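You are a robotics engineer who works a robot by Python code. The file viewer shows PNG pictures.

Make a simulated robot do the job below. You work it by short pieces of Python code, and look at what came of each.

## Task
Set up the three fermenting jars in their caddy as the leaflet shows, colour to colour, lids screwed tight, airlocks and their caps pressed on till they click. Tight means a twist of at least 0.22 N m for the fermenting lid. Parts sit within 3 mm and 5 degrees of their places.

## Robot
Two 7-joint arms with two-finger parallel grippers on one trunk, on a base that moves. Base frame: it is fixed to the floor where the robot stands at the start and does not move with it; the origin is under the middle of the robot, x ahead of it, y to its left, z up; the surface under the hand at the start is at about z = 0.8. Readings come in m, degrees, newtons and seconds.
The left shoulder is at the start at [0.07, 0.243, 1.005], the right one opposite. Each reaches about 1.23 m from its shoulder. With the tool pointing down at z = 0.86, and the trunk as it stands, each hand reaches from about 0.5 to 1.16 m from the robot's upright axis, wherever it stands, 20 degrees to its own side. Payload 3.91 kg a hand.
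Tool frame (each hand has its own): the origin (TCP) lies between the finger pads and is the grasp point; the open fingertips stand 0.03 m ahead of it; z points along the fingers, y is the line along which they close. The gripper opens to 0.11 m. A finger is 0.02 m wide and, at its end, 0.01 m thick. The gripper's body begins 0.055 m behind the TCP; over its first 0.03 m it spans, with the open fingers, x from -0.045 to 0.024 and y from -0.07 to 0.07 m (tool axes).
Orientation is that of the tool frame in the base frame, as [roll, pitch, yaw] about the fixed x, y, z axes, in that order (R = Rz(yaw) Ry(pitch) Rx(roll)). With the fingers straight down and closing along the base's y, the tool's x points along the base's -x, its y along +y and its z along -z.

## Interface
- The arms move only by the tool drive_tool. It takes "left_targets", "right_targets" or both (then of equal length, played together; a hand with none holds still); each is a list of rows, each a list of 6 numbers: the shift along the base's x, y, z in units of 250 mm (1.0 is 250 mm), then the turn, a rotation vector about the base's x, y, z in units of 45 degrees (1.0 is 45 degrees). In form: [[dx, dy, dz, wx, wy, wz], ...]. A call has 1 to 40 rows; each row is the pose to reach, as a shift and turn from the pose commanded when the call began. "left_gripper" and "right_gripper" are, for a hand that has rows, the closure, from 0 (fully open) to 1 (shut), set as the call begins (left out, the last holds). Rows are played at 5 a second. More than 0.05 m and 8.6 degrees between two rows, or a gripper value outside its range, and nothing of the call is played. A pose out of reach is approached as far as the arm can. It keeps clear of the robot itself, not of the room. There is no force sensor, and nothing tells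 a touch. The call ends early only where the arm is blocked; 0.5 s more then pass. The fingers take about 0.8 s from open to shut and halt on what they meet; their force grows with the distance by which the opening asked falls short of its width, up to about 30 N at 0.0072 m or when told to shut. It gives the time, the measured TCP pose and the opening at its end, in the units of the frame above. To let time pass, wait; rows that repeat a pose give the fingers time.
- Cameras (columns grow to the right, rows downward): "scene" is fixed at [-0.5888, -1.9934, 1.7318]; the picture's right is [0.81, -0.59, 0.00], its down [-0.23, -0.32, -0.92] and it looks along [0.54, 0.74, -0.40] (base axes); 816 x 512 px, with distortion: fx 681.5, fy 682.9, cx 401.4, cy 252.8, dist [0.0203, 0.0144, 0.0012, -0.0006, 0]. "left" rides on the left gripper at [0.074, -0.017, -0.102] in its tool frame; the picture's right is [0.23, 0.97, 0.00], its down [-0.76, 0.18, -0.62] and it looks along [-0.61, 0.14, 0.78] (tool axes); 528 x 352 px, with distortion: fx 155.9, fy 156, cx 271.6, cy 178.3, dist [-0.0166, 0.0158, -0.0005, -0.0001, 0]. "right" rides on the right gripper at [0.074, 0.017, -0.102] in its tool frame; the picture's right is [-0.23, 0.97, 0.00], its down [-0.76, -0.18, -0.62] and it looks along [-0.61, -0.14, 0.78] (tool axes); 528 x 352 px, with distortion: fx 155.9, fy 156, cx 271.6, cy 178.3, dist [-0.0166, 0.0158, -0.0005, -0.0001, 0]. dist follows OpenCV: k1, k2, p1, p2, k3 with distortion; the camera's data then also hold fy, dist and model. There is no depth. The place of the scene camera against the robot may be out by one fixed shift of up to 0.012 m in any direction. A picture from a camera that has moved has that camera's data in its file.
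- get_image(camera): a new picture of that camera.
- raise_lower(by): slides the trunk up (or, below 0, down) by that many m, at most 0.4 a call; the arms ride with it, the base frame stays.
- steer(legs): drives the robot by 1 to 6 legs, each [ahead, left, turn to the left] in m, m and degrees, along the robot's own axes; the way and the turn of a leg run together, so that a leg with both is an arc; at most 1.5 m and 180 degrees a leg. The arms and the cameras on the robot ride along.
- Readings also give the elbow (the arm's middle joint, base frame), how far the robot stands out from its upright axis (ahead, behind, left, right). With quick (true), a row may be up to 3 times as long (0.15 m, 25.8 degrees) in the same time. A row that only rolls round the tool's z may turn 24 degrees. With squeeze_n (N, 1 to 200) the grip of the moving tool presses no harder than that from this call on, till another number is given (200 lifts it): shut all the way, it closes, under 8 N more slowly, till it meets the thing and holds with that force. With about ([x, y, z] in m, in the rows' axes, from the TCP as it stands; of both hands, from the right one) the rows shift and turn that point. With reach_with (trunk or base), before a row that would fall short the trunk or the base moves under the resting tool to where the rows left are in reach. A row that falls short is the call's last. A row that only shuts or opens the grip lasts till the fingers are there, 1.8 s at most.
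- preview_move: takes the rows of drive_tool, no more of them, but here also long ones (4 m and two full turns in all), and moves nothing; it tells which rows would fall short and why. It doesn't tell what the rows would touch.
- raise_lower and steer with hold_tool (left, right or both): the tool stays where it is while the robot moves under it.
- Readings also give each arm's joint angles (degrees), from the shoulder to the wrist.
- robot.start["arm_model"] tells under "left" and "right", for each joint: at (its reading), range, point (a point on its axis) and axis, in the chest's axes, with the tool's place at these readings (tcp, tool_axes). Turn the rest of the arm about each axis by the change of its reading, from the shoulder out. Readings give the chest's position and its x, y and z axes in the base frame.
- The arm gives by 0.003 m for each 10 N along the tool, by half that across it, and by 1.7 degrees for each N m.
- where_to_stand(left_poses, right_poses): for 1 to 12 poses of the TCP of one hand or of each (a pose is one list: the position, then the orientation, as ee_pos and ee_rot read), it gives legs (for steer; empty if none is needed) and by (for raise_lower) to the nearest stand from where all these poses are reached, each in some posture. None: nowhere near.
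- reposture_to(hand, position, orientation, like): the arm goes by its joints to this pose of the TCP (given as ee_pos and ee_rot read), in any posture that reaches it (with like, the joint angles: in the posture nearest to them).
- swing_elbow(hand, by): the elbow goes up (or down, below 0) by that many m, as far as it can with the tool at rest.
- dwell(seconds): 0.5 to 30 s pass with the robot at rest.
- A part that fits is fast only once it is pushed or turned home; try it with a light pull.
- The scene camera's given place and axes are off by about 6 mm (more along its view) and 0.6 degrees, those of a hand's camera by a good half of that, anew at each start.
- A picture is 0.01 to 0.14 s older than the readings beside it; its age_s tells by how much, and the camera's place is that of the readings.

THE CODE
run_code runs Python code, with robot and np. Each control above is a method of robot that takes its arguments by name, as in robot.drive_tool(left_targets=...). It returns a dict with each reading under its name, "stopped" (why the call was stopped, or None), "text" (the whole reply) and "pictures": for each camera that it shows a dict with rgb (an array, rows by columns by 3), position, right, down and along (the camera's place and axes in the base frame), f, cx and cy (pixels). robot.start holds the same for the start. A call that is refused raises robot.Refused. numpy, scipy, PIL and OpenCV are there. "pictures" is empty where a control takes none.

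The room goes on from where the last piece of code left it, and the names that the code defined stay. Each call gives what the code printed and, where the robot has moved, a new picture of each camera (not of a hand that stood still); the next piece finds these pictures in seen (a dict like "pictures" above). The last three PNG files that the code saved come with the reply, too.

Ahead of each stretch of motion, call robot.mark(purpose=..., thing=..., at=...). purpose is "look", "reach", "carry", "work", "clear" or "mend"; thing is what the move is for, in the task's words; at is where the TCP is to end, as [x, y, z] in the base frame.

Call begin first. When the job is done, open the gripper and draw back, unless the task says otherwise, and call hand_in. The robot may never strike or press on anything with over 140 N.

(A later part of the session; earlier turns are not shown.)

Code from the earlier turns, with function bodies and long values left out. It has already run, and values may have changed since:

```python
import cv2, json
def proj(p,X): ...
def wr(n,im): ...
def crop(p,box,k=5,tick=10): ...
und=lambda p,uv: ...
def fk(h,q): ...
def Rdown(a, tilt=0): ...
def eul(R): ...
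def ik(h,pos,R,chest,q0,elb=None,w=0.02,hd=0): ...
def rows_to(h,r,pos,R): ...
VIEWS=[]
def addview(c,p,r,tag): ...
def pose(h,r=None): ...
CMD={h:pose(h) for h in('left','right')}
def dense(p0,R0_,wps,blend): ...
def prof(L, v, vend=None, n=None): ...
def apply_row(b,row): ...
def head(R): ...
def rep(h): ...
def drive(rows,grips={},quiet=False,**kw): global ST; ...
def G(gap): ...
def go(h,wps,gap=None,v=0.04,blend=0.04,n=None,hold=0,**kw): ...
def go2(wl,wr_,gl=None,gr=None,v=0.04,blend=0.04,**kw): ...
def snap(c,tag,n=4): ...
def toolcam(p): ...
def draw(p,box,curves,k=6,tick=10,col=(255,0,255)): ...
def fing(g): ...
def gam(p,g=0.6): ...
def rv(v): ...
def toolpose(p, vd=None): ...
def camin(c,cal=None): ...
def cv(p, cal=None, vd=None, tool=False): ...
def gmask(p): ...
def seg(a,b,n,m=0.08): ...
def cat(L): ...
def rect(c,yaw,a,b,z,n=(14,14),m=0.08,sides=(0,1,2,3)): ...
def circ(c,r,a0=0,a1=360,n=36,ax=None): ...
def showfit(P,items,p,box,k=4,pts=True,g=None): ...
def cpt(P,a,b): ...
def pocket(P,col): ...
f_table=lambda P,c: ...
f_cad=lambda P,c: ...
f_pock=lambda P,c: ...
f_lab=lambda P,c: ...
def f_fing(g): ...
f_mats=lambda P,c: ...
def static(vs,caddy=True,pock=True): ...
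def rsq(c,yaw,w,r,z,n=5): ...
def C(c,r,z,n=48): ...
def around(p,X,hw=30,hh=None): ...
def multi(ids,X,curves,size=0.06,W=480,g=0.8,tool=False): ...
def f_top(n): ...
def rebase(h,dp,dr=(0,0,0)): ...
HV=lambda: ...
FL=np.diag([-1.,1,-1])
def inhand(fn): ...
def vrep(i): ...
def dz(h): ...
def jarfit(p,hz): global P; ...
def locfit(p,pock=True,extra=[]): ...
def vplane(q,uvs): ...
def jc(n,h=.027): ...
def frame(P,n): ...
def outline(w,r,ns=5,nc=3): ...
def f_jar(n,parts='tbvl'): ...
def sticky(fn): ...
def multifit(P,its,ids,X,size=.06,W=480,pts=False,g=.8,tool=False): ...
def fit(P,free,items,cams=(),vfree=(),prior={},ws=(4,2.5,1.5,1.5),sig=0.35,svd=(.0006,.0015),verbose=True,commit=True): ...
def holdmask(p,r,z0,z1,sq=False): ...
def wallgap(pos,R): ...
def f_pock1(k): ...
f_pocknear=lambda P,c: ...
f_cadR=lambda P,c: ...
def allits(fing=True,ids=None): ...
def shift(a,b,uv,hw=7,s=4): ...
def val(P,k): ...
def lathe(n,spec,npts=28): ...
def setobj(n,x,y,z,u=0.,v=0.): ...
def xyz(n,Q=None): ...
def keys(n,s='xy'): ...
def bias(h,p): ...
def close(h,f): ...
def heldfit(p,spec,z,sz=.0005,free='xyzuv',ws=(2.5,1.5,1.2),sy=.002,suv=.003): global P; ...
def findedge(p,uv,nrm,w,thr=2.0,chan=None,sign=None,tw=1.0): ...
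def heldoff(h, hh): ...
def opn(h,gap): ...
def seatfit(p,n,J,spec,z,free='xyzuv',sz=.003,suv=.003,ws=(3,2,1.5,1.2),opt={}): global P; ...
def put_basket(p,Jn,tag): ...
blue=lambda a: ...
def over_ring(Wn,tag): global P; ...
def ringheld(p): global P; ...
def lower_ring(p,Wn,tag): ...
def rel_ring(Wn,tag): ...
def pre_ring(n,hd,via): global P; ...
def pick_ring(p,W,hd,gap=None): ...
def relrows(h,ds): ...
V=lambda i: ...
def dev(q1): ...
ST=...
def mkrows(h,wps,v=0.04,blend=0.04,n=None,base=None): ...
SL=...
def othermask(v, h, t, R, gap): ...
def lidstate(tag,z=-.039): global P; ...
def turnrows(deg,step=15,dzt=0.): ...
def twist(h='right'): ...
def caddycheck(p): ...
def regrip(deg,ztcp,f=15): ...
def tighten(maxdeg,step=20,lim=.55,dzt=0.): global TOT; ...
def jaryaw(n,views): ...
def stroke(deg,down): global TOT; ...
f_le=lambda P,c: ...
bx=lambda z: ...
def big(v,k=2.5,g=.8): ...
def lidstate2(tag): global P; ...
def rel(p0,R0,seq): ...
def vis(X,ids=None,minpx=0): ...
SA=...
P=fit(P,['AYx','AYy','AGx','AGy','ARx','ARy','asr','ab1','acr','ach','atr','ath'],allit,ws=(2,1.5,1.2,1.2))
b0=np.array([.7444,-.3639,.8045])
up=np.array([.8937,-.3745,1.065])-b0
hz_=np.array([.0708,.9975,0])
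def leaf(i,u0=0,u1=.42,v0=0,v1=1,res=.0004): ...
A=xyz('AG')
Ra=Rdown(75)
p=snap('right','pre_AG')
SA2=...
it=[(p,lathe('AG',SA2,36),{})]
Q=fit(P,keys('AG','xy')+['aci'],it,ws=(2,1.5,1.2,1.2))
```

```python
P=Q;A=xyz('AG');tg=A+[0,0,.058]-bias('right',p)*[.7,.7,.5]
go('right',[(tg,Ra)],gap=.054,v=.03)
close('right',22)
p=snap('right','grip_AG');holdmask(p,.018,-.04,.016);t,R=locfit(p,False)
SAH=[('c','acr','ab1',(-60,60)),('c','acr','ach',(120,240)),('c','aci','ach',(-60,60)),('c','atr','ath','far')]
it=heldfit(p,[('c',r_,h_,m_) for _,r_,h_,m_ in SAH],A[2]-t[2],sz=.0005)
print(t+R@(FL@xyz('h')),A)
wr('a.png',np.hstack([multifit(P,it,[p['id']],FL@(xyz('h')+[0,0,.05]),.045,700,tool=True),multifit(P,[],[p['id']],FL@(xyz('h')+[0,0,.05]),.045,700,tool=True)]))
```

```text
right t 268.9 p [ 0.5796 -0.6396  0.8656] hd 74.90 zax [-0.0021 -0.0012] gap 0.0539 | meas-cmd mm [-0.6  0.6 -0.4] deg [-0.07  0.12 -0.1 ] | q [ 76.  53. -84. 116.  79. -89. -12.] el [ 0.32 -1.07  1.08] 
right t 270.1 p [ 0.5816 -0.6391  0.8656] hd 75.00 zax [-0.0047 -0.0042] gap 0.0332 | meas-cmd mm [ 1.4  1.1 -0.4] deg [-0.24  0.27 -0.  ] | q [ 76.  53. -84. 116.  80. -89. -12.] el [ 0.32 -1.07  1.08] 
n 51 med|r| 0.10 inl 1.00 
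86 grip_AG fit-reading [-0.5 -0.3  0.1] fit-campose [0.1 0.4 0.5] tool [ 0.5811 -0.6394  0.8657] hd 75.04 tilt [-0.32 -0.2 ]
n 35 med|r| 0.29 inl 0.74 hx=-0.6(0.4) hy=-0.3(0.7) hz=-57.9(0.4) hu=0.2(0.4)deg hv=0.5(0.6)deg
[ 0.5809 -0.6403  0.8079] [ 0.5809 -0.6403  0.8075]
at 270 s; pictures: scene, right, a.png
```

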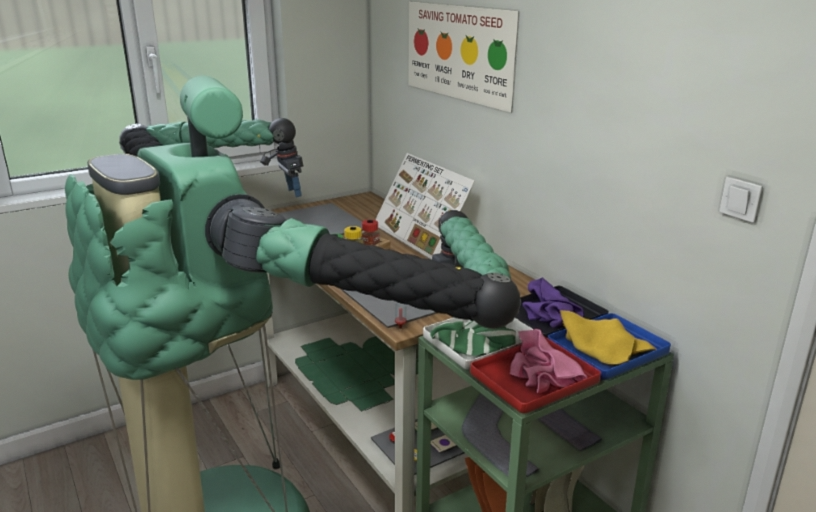

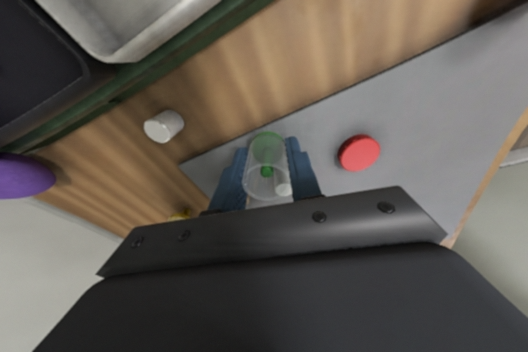

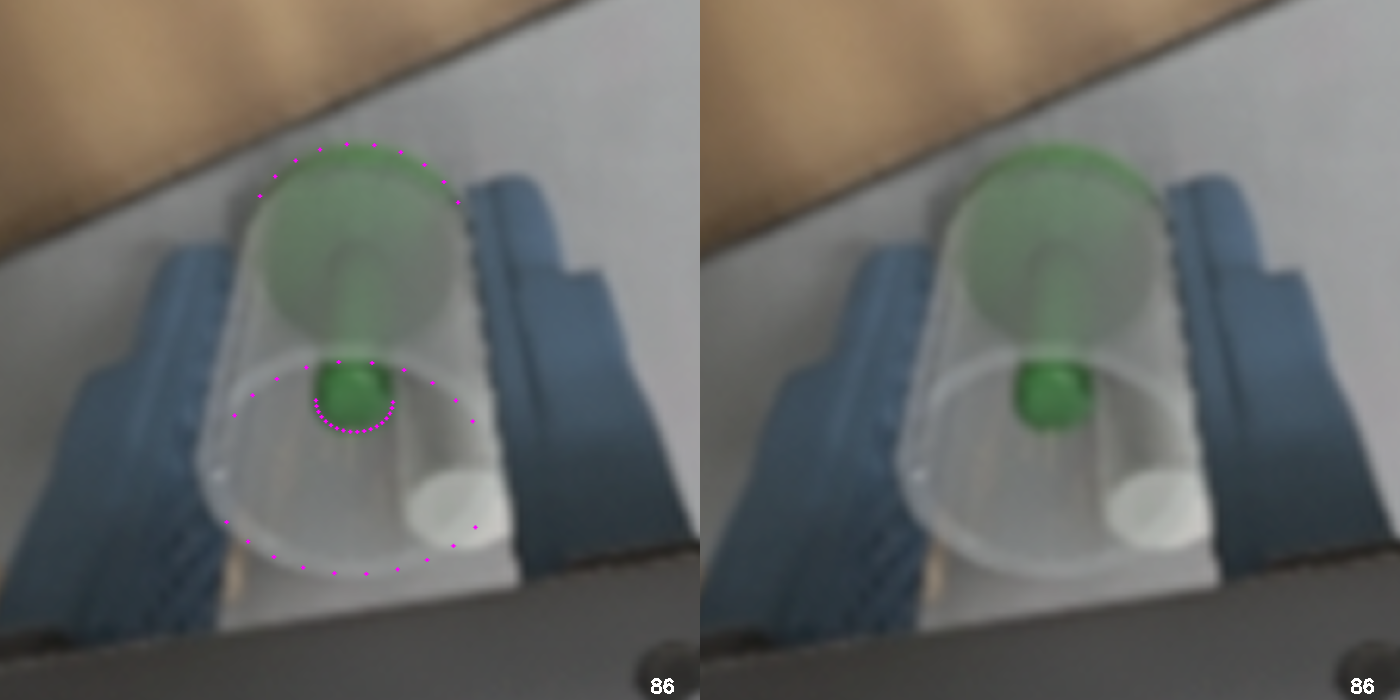

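```python
HA={k:P[k] for k in keys('h','xyzuv')};gA=p
TG=xyz('TG');Rp=Rdown(40)
tg=np.r_[TG[:2],.930]-Rp@(FL@xyz('h'))
robot.mark(purpose='carry',thing='green airlock',at=[float(x) for x in tg-[0,0,.026]])
go('right',[(CMD['right'][0]+[0,0,.075],None),(tg+[.02,-.06,.022],Rdown(45)),(tg+[0,0,.014],Rp),(tg,Rp)],v=.04,blend=.04)
def airstate(tag,left=True):
    global P
    p=snap('right',tag);holdmask(p,.018,-.04,.016);t,R=locfit(p,False)
    P.update(HA);it=[(p,inhand(lathe('h',SAH,36)),{'tool':True})]
    P=fit(P,keys('h','xyzuv'),it,ws=(2.5,1.5,1.2),prior={'hz':(HA['hz'],.002),'hy':(0,.001),'hu':(0,.003),'hv':(0,.001)})
    o=t+R@(FL@xyz('h'));print('tip',o,'true-cmd mm',np.round((t-CMD['right'][0])*1e3,1),'dz %.1f'%dz('right'))
    pl=None
    if left:
        pl=snap('left',tag+'L');pl['_m']=gmask(pl)|othermask(pl,'right',t,R,.033);locfit(pl,False)
    return p,pl,it,o
p,pl,it,o=airstate('pre_AGJ')
setobj('A',*o);itl=[(pl,lathe('A',SA,24),{}),(pl,lathe('TG',SL,40),{}),(p,lathe('TG',SL,40),{})]
wr('a.png',np.hstack([multifit(P,it+itl,[p['id']],FL@(xyz('h')+[0,0,.03]),.055,700,tool=True),multifit(P,itl,[pl['id']],o+[0,0,.01],.05,700)]))
```

```text
right t 273.8 p [ 0.4455 -0.207   0.9876] hd 40.00 zax [0.0038 0.0009] gap 0.0332 | meas-cmd mm [-0.8 -1.6 -0.3] deg [ 0.05 -0.22 -0.  ] | q [ 85.   8. -83. 111.  87. -97.  63.] el [ 0.51 -0.7   1.12] 
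n 136 med|r| 0.11 inl 0.99 
87 pre_AGJ fit-reading [0.5 0.8 0.5] fit-campose [-1.2 -0.6 -0.5] tool [ 0.446  -0.2062  0.9881] hd 40.15 tilt [0.11 0.07]
n 45 med|r| 0.17 inl 0.84 hx=-0.1(0.5) hy=0.2(0.5) hz=-56.6(0.8) hu=-1.0(0.4)deg hv=0.1(0.4)deg
tip [ 0.4459 -0.206   0.9315] true-cmd mm [-0.3 -0.7  0.2] dz -0.3
n 195 med|r| 0.13 inl 0.88 
88 pre_AGJL fit-reading [-0.7  1.1 -0. ] fit-campose [ 0.4 -0.3 -1. ] tool [0.4296 0.0293 1.0306] hd -9.95 tilt [ 7.87 -1.43]
at 274 s; pictures: scene, right, a.png
```

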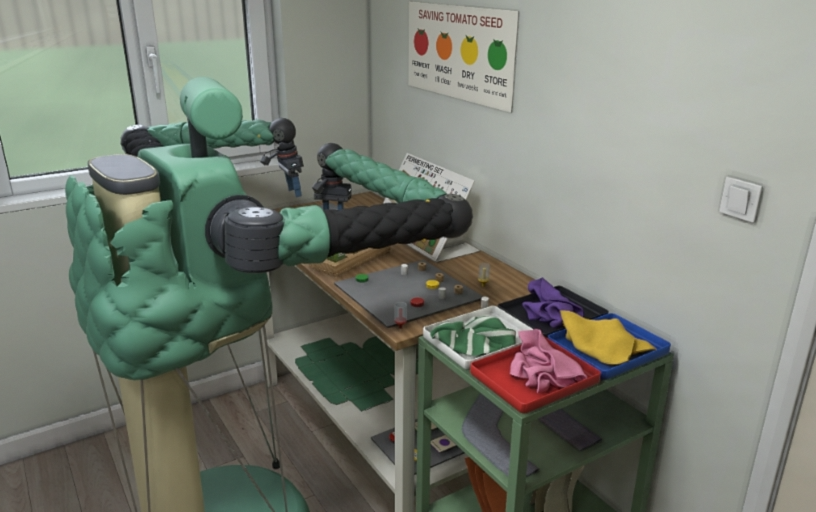

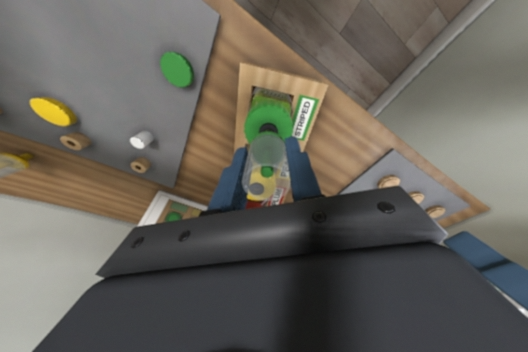

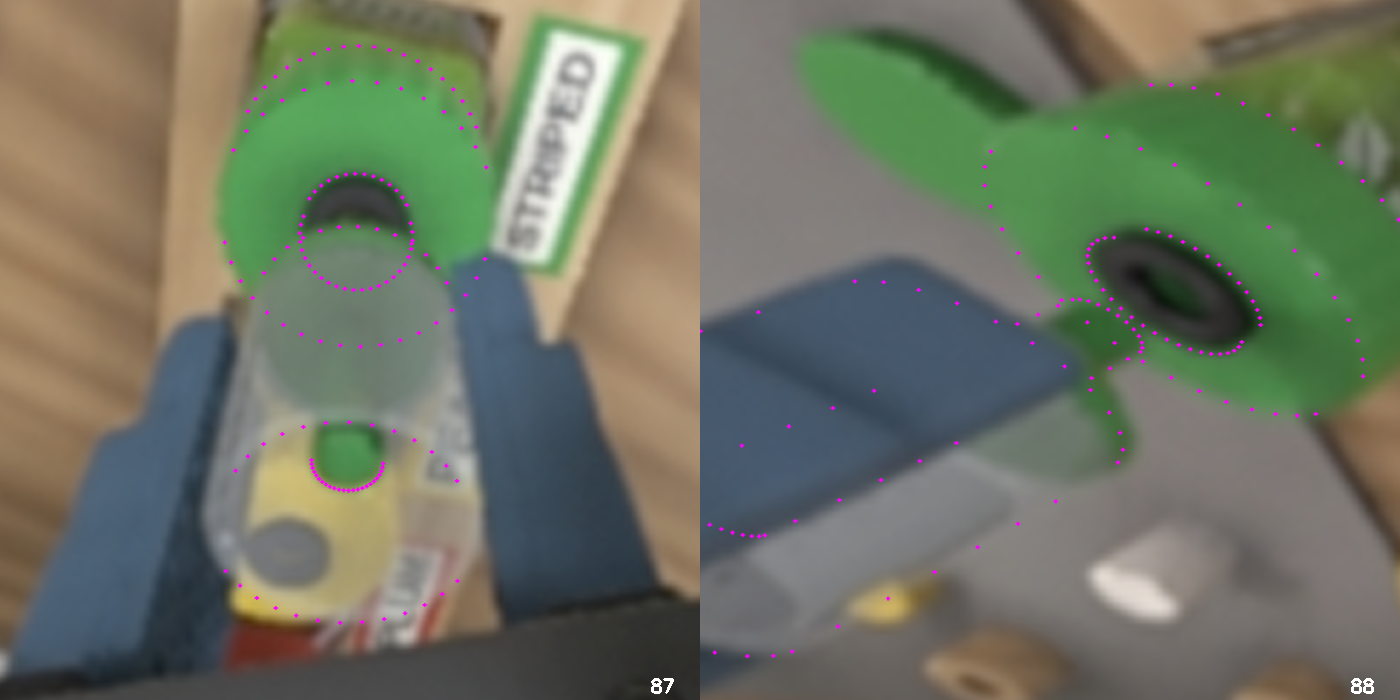

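```python
Q=fit(P,keys('TG','xy')+keys('A','xyz'),itl+[(p,lathe('A',SAH,36),{'nomask':True})],ws=(2,1.5,1.2),prior={'Az':(.930,.001)})
d=np.array([Q['TGx']+.03*Q['TGu']*10-Q['Ax'],Q['TGy']+.03*Q['TGv']*10-Q['Ay']]);print(d*1e3)
d=np.clip(d,-.001,.001)
c=CMD['right'][0]
go('right',[(c+np.r_[d,-.008],None),(c+np.r_[d,-.019],None)],v=.007,blend=.002,squeeze_n=30)
p,pl,it,o=airstate('in_AG')
setobj('A',*o);itl=[(pl,lathe('A',SA,24),{}),(pl,lathe('TG',SL,40),{}),(p,lathe('TG',SL,40),{})]
wr('a.png',np.hstack([multifit(P,it+itl,[p['id']],FL@(xyz('h')+[0,0,.03]),.055,700,tool=True),multifit(P,itl,[pl['id']],o+[0,0,.01],.05,700)]))
```

```text
n 205 med|r| 0.32 inl 0.66 TGx=445.6(0.1) TGy=-205.7(0.1) Ax=445.9(0.2) Ay=-206.1(0.1) Az=930.2(0.3)
[0.0572 0.3352]
right t 275.6 p [ 0.4464 -0.2053  0.9686] hd 40.10 zax [0.0013 0.0011] gap 0.033 | meas-cmd mm [ 0.  -0.2 -0.3] deg [ 0.06 -0.08  0.1 ] | q [ 84.   8. -84. 111.  86. -97.  62.] el [ 0.51 -0.7   1.11] 
n 132 med|r| 0.11 inl 0.98 
89 in_AG fit-reading [-0.3 -0.2  0.1] fit-campose [-0.3  0.3  0.2] tool [ 0.4461 -0.2055  0.9687] hd 40.16 tilt [ 0.03 -0.03]
n 45 med|r| 0.15 inl 0.89 hx=0.7(0.5) hy=-0.0(0.5) hz=-57.0(0.6) hu=-1.4(0.4)deg hv=0.2(0.4)deg
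tip [ 0.4467 -0.2051  0.9117] true-cmd mm [-0.2 -0.4 -0.2] dz -0.3
n 188 med|r| 0.14 inl 0.88 
90 in_AGL fit-reading [-0.5  0.1 -1.1] fit-campose [ 0.3 -0.   0.6] tool [0.4294 0.0302 1.0304] hd -9.91 tilt [ 7.87 -1.46]
at 276 s; pictures: scene, right, a.png
```

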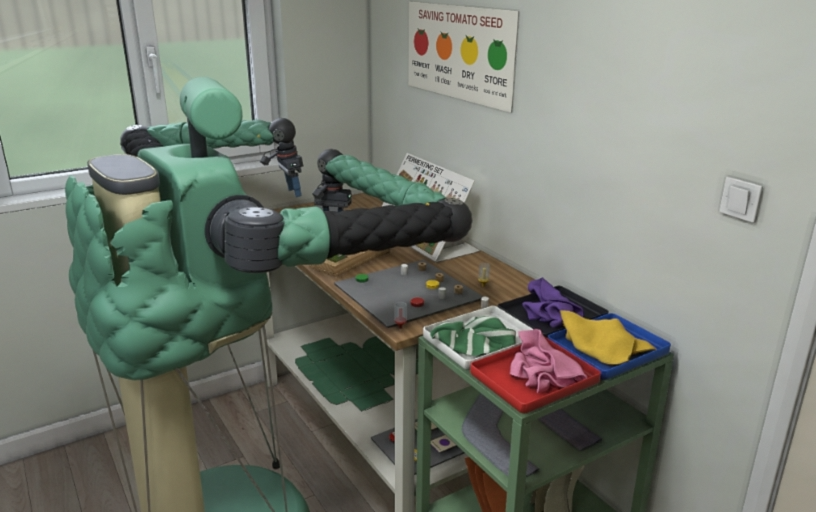

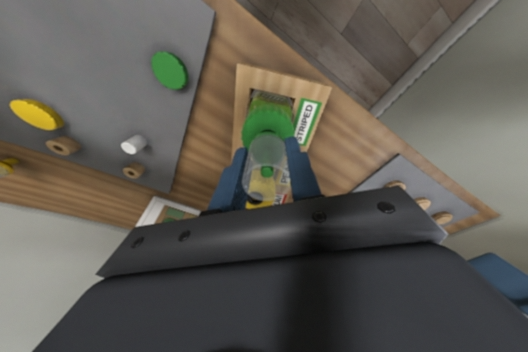

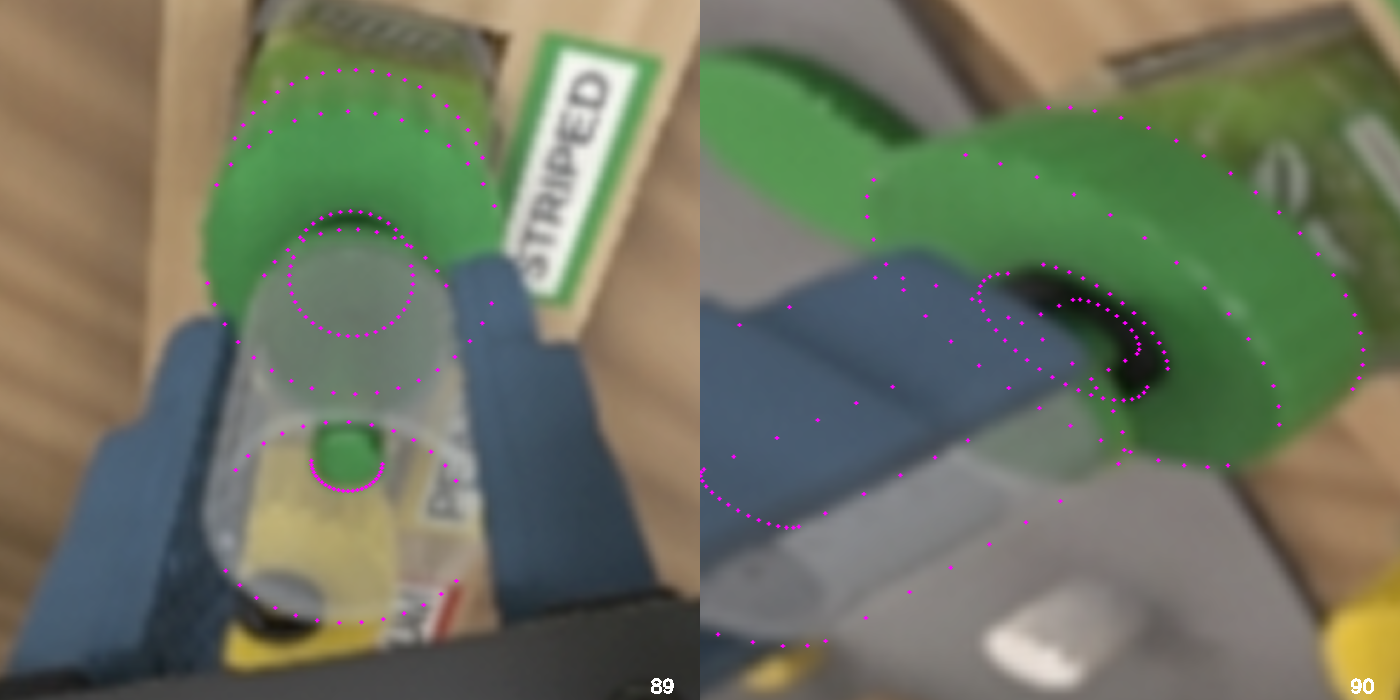

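```python
import io,contextlib
def quiet(f,*a,**k):
    with contextlib.redirect_stdout(io.StringIO()): return f(*a,**k)
LOG=[]
def pstep(mm,tag='press',n=None,spec=None):
    global P
    go('right',[(CMD['right'][0]+[0,0,-mm/1000],None)],n=n or (2 if abs(mm)>4 else 1),quiet=True)
    p=snap('right',tag);holdmask(p,.02,-.04,.016);t,R=quiet(locfit,p,False)
    P.update(HA);it=[(p,inhand(lathe('h',spec or SAH,36)),{'tool':True})]
    P=fit(P,keys('h','xyz'),it,ws=(2.5,1.5,1.2),prior={'hz':(HA['hz'],.004),'hy':(0,.001),'hx':(HA['hx'],.0005)},verbose=False)
    o=t+R@(FL@xyz('h'))
    print('id',p['id'],'cmd z %.4f'%CMD['right'][0][2],'give read %.1f seen %.1f'%(dz('right'),(t[2]-CMD['right'][0][2])*1e3),'in hand',np.round(xyz('h')*1e3,1),'part',o,'gap',ST['right_finger_gap'])
    LOG.append((p['id'],CMD['right'][0][2],t[2],o[2]));return p,it,(t[2]-CMD['right'][0][2])*1e3
robot.mark(purpose='work',thing='green airlock',at=[float(x) for x in CMD['right'][0]-[0,0,.01]])
HA.update(hx=.0002,hy=0.,hz=-.0575,hu=np.radians(-.8)/10,hv=0.)
for mm in(6,4,3):
    p,it,g=pstep(mm)
    if g>5: break
wr('a.png',multifit(P,it,[p['id']],FL@(xyz('h')+[0,0,.03]),.055,700,tool=True))
```

```text
id 91 cmd z 0.9629 give read 0.5 seen 0.9 in hand [  0.2   0.2 -57.2] part [ 0.4463 -0.2047  0.9065] gap 0.033
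id 92 cmd z 0.9589 give read 1.9 seen 2.1 in hand [  0.3   0.4 -57.1] part [ 0.4464 -0.2051  0.9039] gap 0.033
id 93 cmd z 0.9559 give read 4.9 seen 5.0 in hand [  0.2   0.4 -57. ] part [ 0.4463 -0.2051  0.9039] gap 0.033
at 277 s; pictures: scene, right, a.png
```

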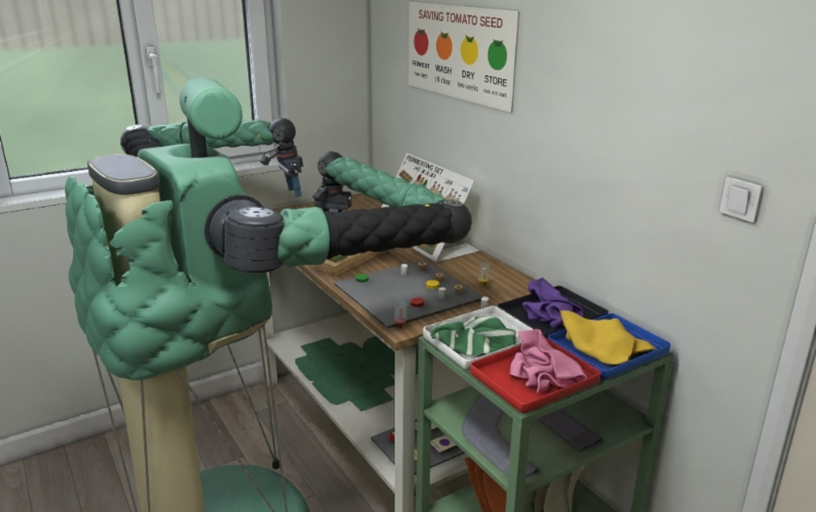

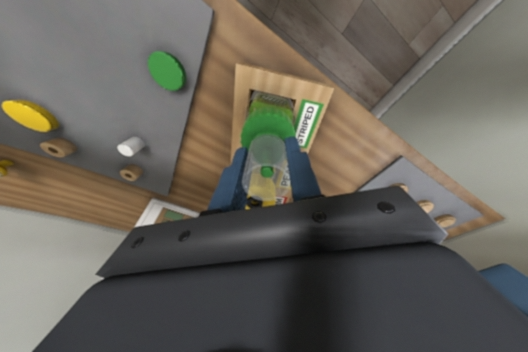

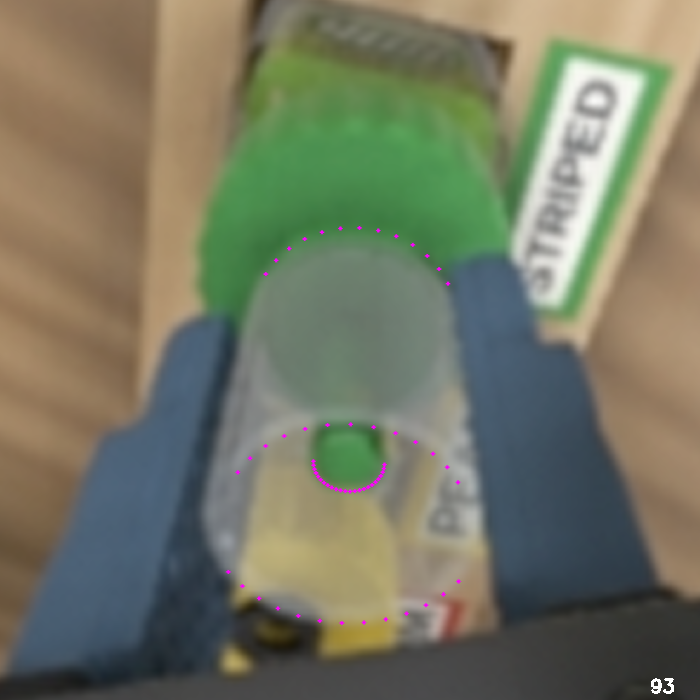

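```python
p,it,g=pstep(3.5)
pl=snap('left','pressL');locfit(pl,False)
wr('a.png',np.hstack([multifit(P,it,[p['id']],FL@(xyz('h')+[0,0,.03]),.055,700,tool=True),multifit(P,[],[pl['id']],np.r_[TG[:2],.92],.05,700)]))
```

```text
id 94 cmd z 0.9524 give read 8.4 seen 8.5 in hand [  0.4   0.3 -57.2] part [ 0.4464 -0.2049  0.9037] gap 0.033
n 206 med|r| 0.16 inl 0.84 
95 pressL fit-reading [-0.6  0.2 -1.2] fit-campose [ 0.3 -0.   0.5] tool [0.4293 0.0301 1.0302] hd -9.93 tilt [ 7.88 -1.47]
at 278 s; pictures: scene, a.png
```

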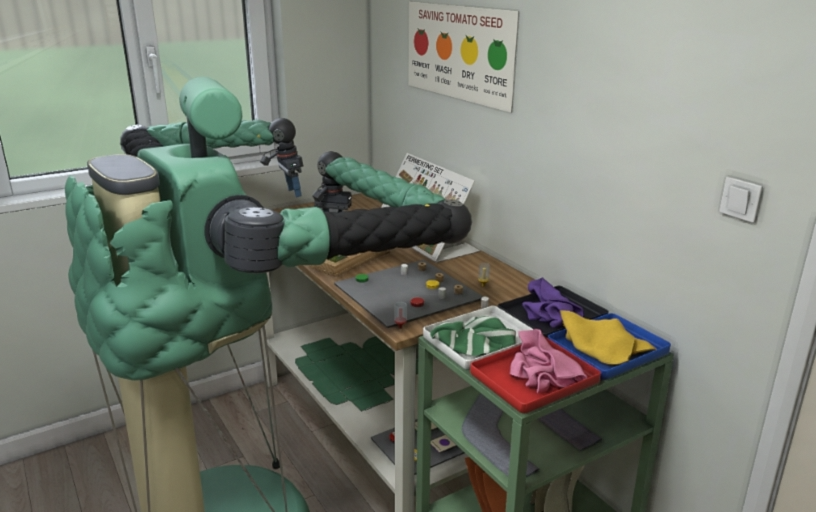

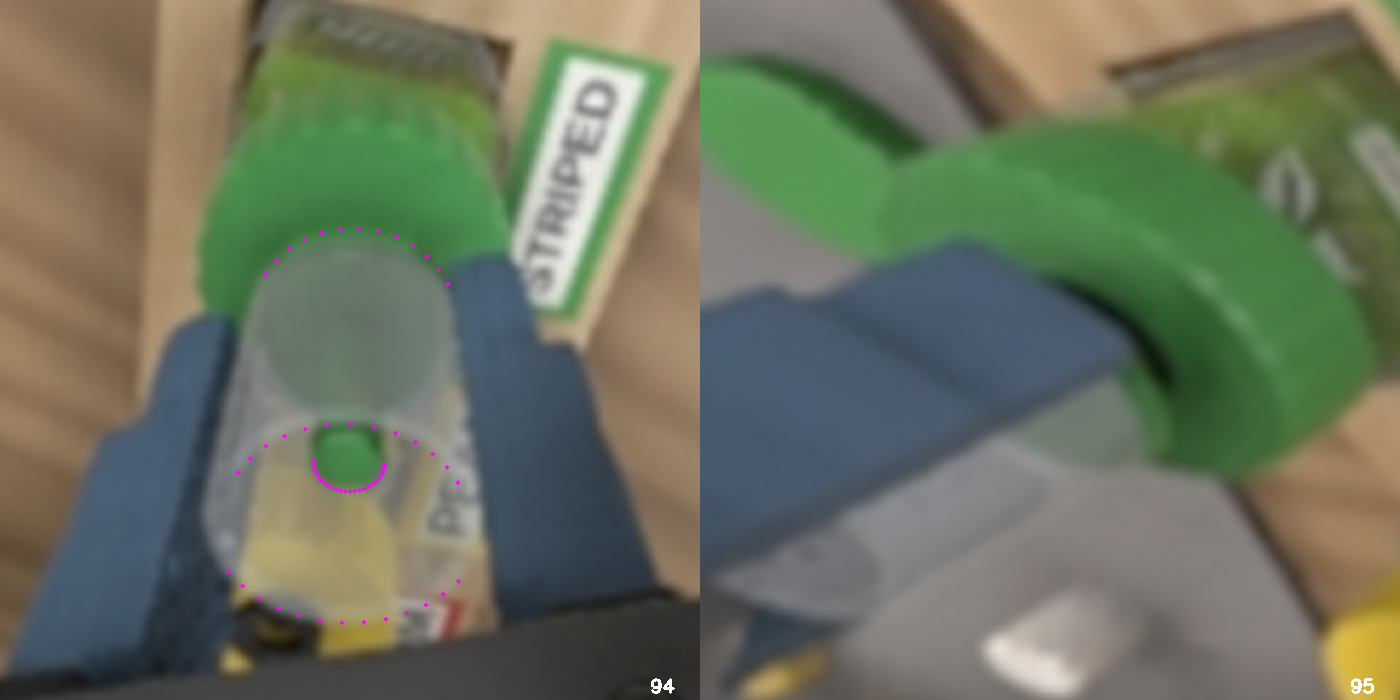

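```python
p0_,pl0=p,pl
p,it,g=pstep(-12.5,'pull',n=3)
pl=snap('left','pullL');quiet(locfit,pl,False)
t,R=toolpose(p)
for v,w in((p0_,pl0),(p,pl)):
    tt,RR=toolpose(v);w['_m']=gmask(w)|othermask(w,'right',tt,RR,.033)
    Q=fit(P,keys('TG','xyz'),[(v,lathe('TG',SL[1:3],40),{}),(w,lathe('TG',SL[:3],40),{})],ws=(3,2,1.5,1.2))
wr('a.png',multifit(Q,[(pl,lathe('TG',SL[:3],40),{})],[pl0['id'],pl['id']],np.r_[TG[:2],.89],.07,700))
```

```text
id 96 cmd z 0.9649 give read 1.3 seen 0.1 in hand [  0.2   0.1 -57.3] part [ 0.4457 -0.2048  0.9077] gap 0.033
n 70 med|r| 0.55 inl 0.51 TGx=445.8(0.2) TGy=-205.4(0.2) TGz=887.2(0.4)
n 70 med|r| 0.66 inl 0.41 TGx=445.1(0.2) TGy=-205.6(0.3) TGz=889.9(0.4)
at 279 s; pictures: scene, right, a.png
```

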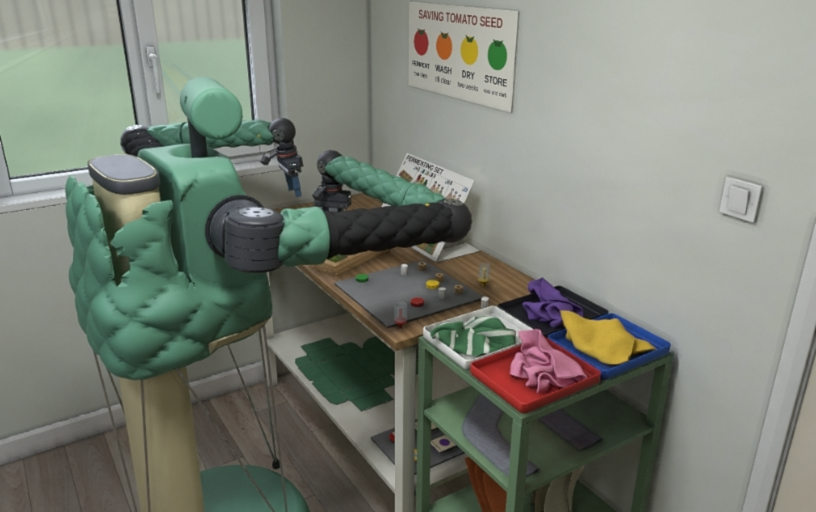

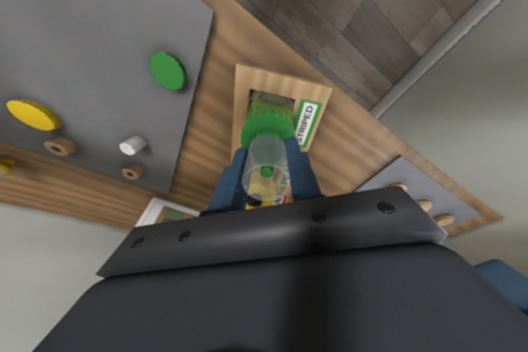

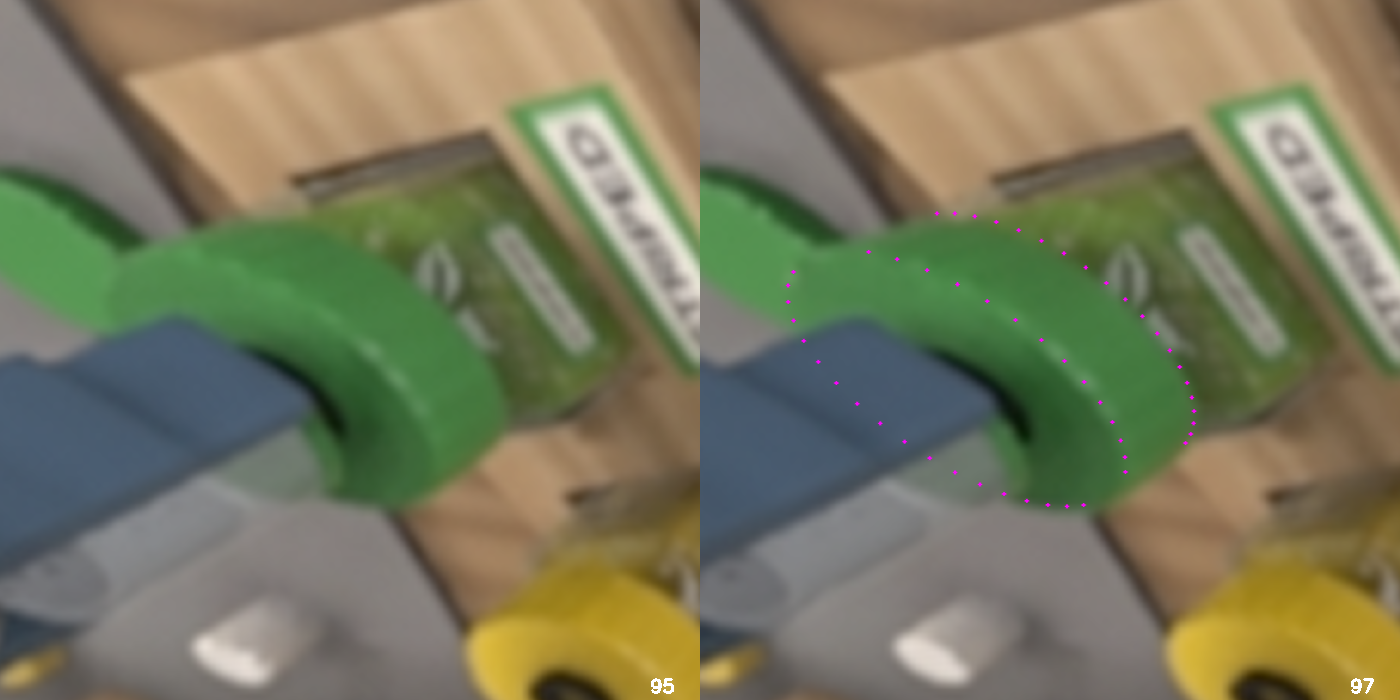

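```python
a=p0_['rgb'].astype(float);b=p['rgb'].astype(float)
wr('b.png',cv2.resize(np.hstack([p0_['rgb'][80:200,215:325],p['rgb'][80:200,215:325],np.clip(128+3*(a-b),0,255).astype(np.uint8)[80:200,215:325]]),None,fx=5,fy=5,interpolation=cv2.INTER_CUBIC))
go('right',[(CMD['right'][0]+[0,0,-.005],None)],n=2)
robot.mark(purpose='clear',thing='green airlock',at=[float(x) for x in CMD['right'][0]+[0,0,.06]])
opn('right',.056)
A=xyz('AY');Ra=Rdown(60)
robot.mark(purpose='reach',thing='yellow airlock',at=[float(x) for x in A+[0,0,.058]])
go('right',[(CMD['right'][0]+[0,0,.085],None),(A+[-.03,.04,.16],Ra),(A+[0,0,.116],Ra)],v=.045,blend=.035)
def airfind(n):
    global P
    p=snap('right','pre_'+n);t,R=locfit(p,False);it=[(p,lathe(n,SA2,36),{})];A0=xyz(n)
    P=fit(P,keys(n,'xy'),it,ws=(2,1.5,1.2,1.2));print(A0,xyz(n),'bias',bias('right',p))
    wr('a.png',multifit(P,it,[p['id']],xyz(n)+[0,0,.05],.045,600));return p
p=airfind('AY')
```

```text
right t 279.6 p [ 0.4483 -0.2047  0.961 ] hd 40.10 zax [-0.0002 -0.0025] gap 0.033 | meas-cmd mm [1.9 0.4 1.1] deg [-0.14  0.01  0.1 ] | q [ 84.   8. -84. 111.  85. -97.  62.] el [ 0.51 -0.7   1.1 ] 
right t 284.0 p [ 0.7535 -0.5932  0.9158] hd 59.70 zax [-0.0072 -0.0019] gap 0.0562 | meas-cmd mm [-0.  -1.2 -0.2] deg [-0.11  0.41 -0.3 ] | q [ 81.  38. -82.  92.  83. -93.  -7.] el [ 0.41 -0.97  1.1 ] 
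n 58 med|r| 0.07 inl 0.90 
98 pre_AY fit-reading [-0.6  0.7  0.4] fit-campose [-0.4  0.3  0.6] tool [ 0.7529 -0.5925  0.9162] hd 59.69 tilt [-0.42 -0.06]
n 91 med|r| 0.21 inl 0.98 AYx=752.9(0.1) AYy=-593.0(0.1)
[ 0.7535 -0.592   0.8   ] [ 0.7529 -0.593   0.8   ] bias [-0.0006 -0.0005  0.0002]
at 284 s; pictures: scene, right, b.png, a.png
```

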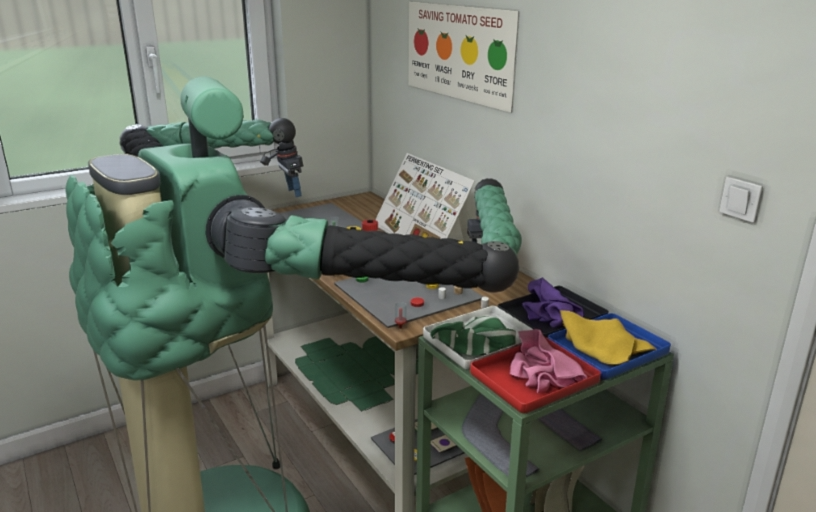

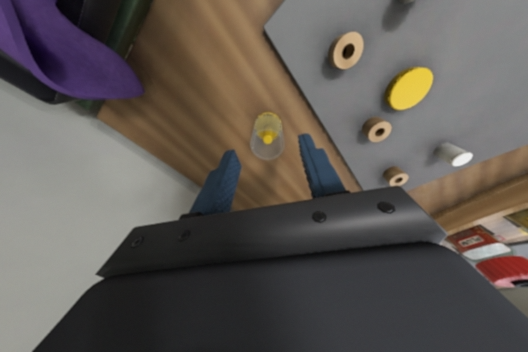

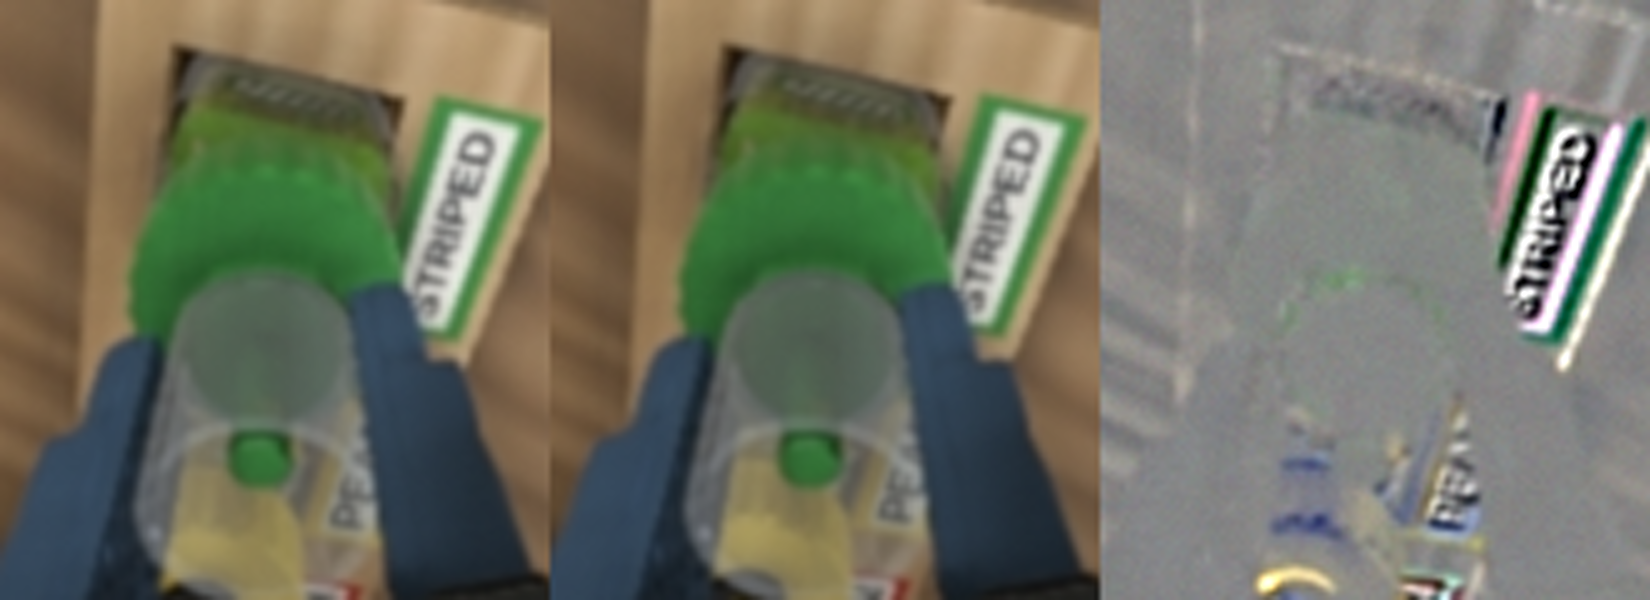

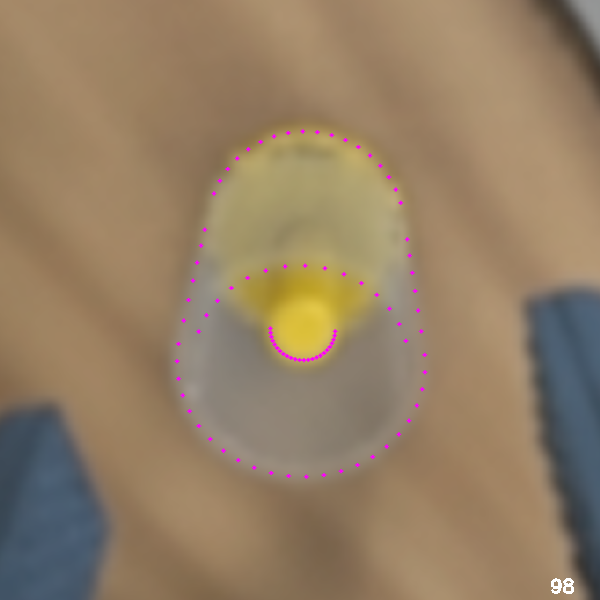

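```python
def airgrip(n,Ra):
    global P,HA
    A=xyz(n);tg=A+[0,0,.058]-bias('right',p)*[.7,.7,.5]
    go('right',[(tg,Ra)],gap=.052,v=.03)
    close('right',30)
    q=snap('right','grip_'+n);holdmask(q,.018,-.04,.016);t,R=locfit(q,False)
    it=heldfit(q,SAH,A[2]-t[2],sz=.0005,sy=.0007,suv=.001)
    print(t+R@(FL@xyz('h')),A);HA={k:P[k] for k in keys('h','xyzuv')};return q,it
ity=[(VIEWS[i],lathe('TY',SL,40),{}) for i in(74,76,78,88,90)]
print(xyz('TY'),P['TYu'],P['TYv']);P['TYu']=P['TYv']=0.
P=fit(P,keys('TY','xyz'),ity,ws=(2.5,1.5,1.2))
q,it=airgrip('AY',Ra)
wr('a.png',np.hstack([multifit(P,it,[q['id']],FL@(xyz('h')+[0,0,.05]),.045,500,tool=True),multifit(P,ity,[76,90],xyz('TY')+[0,0,.02],.045,500)]))
assert abs(ST['right_finger_gap']-.033)<.0015 and abs(P['hx'])<.003
TY=xyz('TY');Rp=Rdown(60)
tg=np.r_[TY[:2],.930]-Rp@(FL@xyz('h'))
robot.mark(purpose='carry',thing='yellow airlock',at=[float(x) for x in tg-[0,0,.026]])
go('right',[(CMD['right'][0]+[0,0,.08],None),(tg+[.025,-.06,.022],Rp),(tg+[0,0,.014],Rp),(tg,Rp)],v=.04,blend=.04)
p,pl,it,o=airstate('pre_AYJ')
setobj('A',*o);itl=[(pl,lathe('A',SA,24),{}),(pl,lathe('TY',SL,40),{}),(p,lathe('TY',SL,40),{})]
wr('b.png',np.hstack([multifit(P,it+itl,[p['id']],FL@(xyz('h')+[0,0,.03]),.055,700,tool=True),multifit(P,itl,[pl['id']],o+[0,0,.01],.05,700)]))
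```

```text
[ 0.5318 -0.1837  0.8882] 0.0 0.0
n 430 med|r| 0.20 inl 0.90 TYx=531.5(0.1) TYy=-183.3(0.1) TYz=888.3(0.1)
right t 285.1 p [ 0.7532 -0.5934  0.8578] hd 60.10 zax [-0.0071 -0.0019] gap 0.0522 | meas-cmd mm [-0.1 -0.8 -0.1] deg [-0.11  0.41  0.1 ] | q [ 77.  38. -83.  90.  80. -89.  -8.] el [ 0.41 -0.97  1.07] 
right t 286.2 p [ 0.7537 -0.5934  0.8573] hd 60.20 zax [ 0.0028 -0.0056] gap 0.0324 | meas-cmd mm [ 0.4 -0.8 -0.6] deg [-0.32 -0.16  0.2 ] | q [ 77.  38. -83.  91.  80. -89.  -8.] el [ 0.41 -0.97  1.07] 
n 32 med|r| 0.15 inl 0.88 
99 grip_AY fit-reading [ 0.2  1.  -0.2] fit-campose [-0.2 -0.1  1.4] tool [ 0.7539 -0.5924  0.8571] hd 60.17 tilt [ 0.09 -0.25]
n 34 med|r| 0.15 inl 0.88 hx=-0.2(0.4) hy=0.4(0.4) hz=-57.3(0.4) hu=-0.1(0.3)deg hv=0.1(0.4)deg
[ 0.7535 -0.5927  0.7998] [ 0.7529 -0.593   0.8   ]
right t 290.0 p [ 0.5318 -0.1835  0.9874] hd 60.10 zax [-0.0015  0.0009] gap 0.0324 | meas-cmd mm [-0.2 -0.2  0.1] deg [0.05 0.09 0.1 ] | q [ 85.   6. -82. 100.  86. -98.  33.] el [ 0.51 -0.68  1.12] 
n 99 med|r| 0.06 inl 0.98 
100 pre_AYJ fit-reading [ 0.4  0.7 -0.2] fit-campose [-1.   0.9  0.7] tool [ 0.5322 -0.1828  0.9872] hd 60.19 tilt [-0.11  0.11]
n 43 med|r| 0.20 inl 0.84 hx=-0.5(0.4) hy=0.2(0.5) hz=-56.6(0.7) hu=-0.6(0.4)deg hv=0.1(0.4)deg
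tip [ 0.5318 -0.183   0.9306] true-cmd mm [ 0.3  0.6 -0. ] dz 0.1
n 199 med|r| 0.14 inl 0.90 
101 pre_AYJL fit-reading [-0.3 -0.8  0. ] fit-campose [-1.1  0.4  0.6] tool [0.4298 0.0296 1.0303] hd -9.95 tilt [ 7.84 -1.42]
at 290 s; pictures: scene, right, a.png, b.png
```

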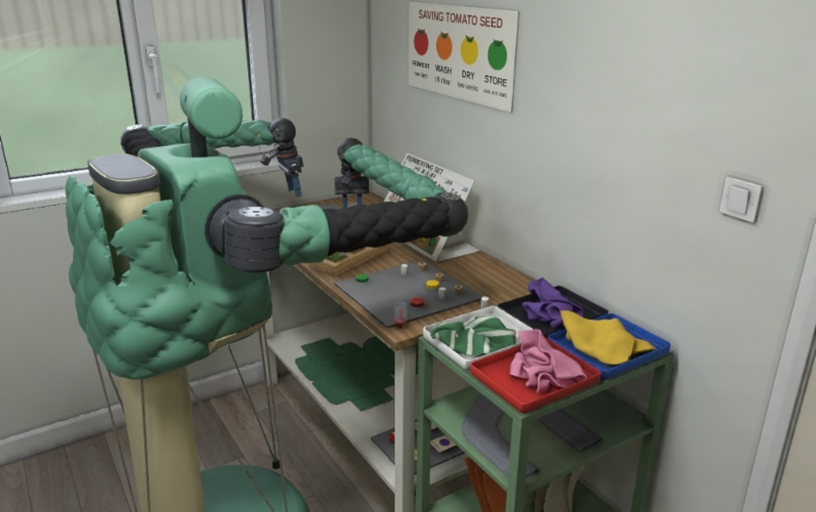

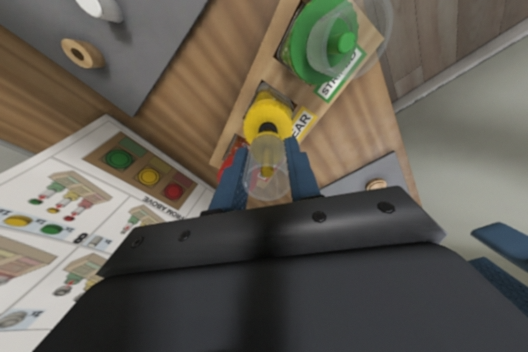

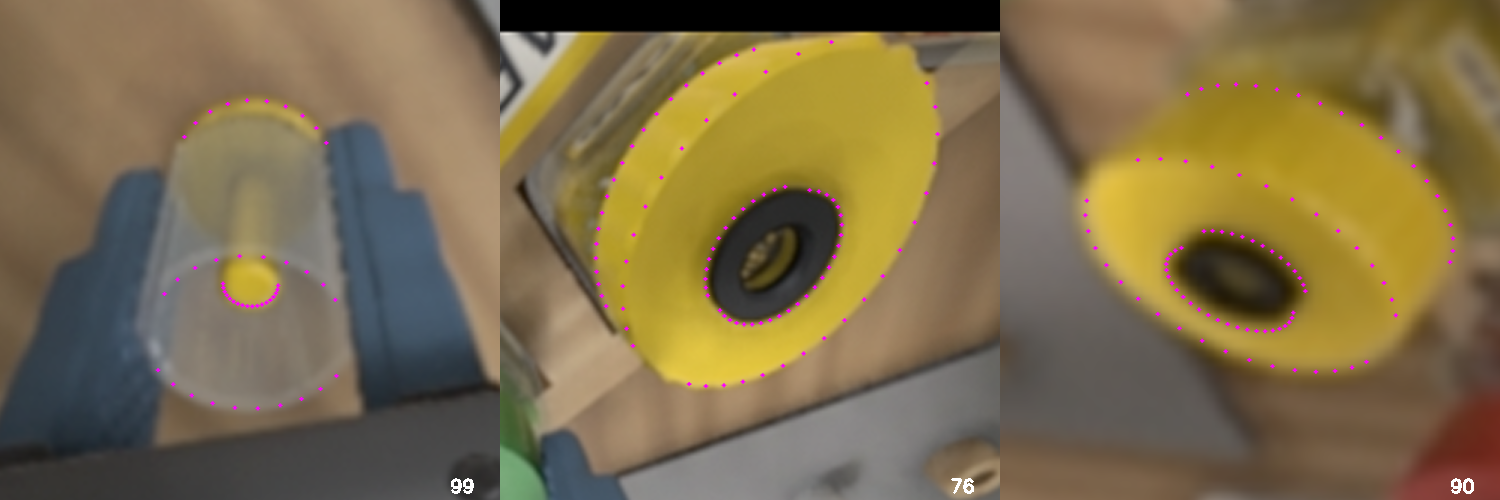

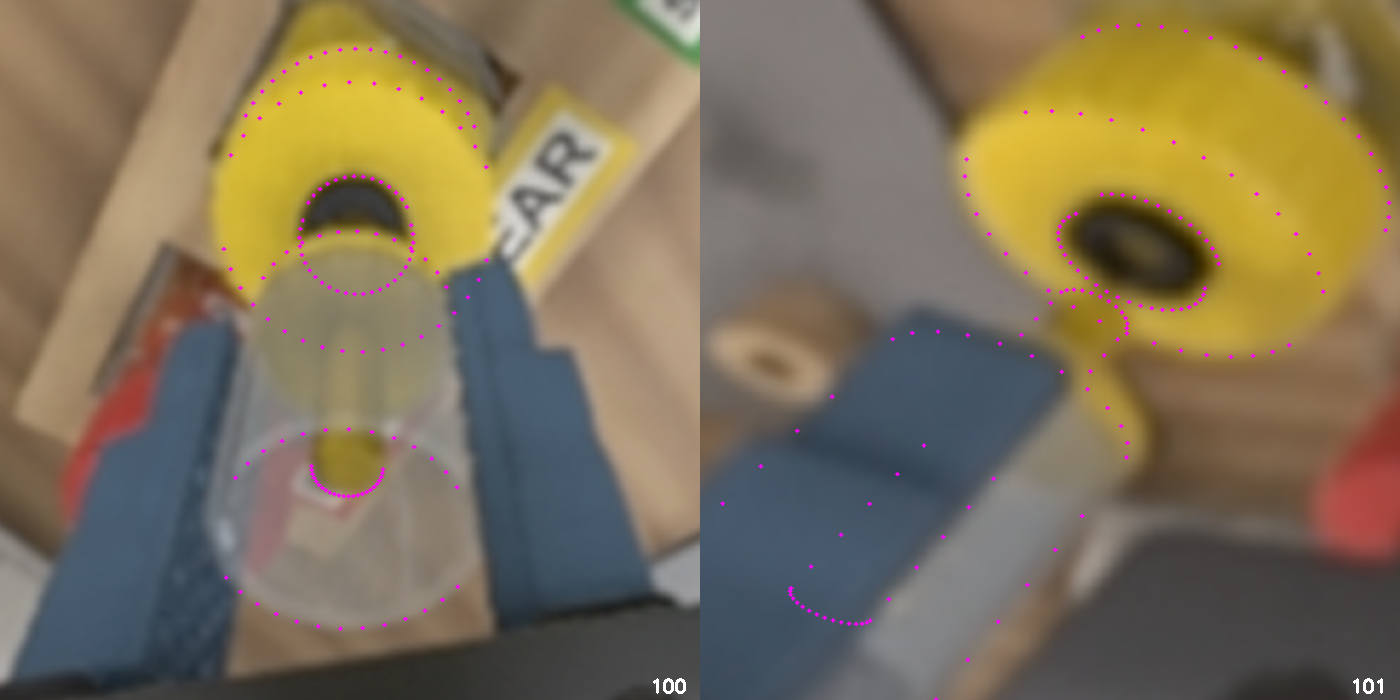

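```python
d=np.clip(TY[:2]-o[:2],-.001,.001);c=CMD['right'][0]
go('right',[(c+np.r_[d,-.008],None),(c+np.r_[d,-.021],None)],v=.007,blend=.002)
HA.update(hx=-.0002,hy=0.,hz=-.0572,hu=np.radians(-.5)/10,hv=0.)
robot.mark(purpose='work',thing='yellow airlock',at=[float(x) for x in CMD['right'][0]-[0,0,.006]])
assert dz('right')<2.5
for mm in(2.5,2,2,2,3):
    p,it,g=pstep(mm)
    if g>6: break
wr('a.png',multifit(P,it,[p['id']],FL@(xyz('h')+[0,0,.03]),.055,700,tool=True))
```

```text
right t 291.5 p [ 0.531  -0.1841  0.9662] hd 60.10 zax [-0.0006  0.0024] gap 0.0324 | meas-cmd mm [-0.7 -0.4 -0.1] deg [0.14 0.04 0.1 ] | q [ 84.   7. -83. 100.  84. -97.  32.] el [ 0.51 -0.69  1.11] 
id 102 cmd z 0.9638 give read -0.3 seen -0.1 in hand [ -0.1   0.5 -57.2] part [ 0.5306 -0.184   0.9065] gap 0.0324
id 103 cmd z 0.9618 give read 0.6 seen 0.7 in hand [ -0.1   0.6 -57.2] part [ 0.5309 -0.1837  0.9052] gap 0.0324
id 104 cmd z 0.9598 give read 2.3 seen 2.4 in hand [ -0.1   0.6 -57.2] part [ 0.531  -0.1834  0.905 ] gap 0.0324
id 105 cmd z 0.9578 give read 3.5 seen 3.7 in hand [ -0.1   0.7 -57.1] part [ 0.5307 -0.1838  0.9043] gap 0.0324
id 106 cmd z 0.9548 give read 6.5 seen 6.6 in hand [ -0.2   0.7 -56.9] part [ 0.5306 -0.1839  0.9044] gap 0.0324
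at 294 s; pictures: scene, right, a.png
```

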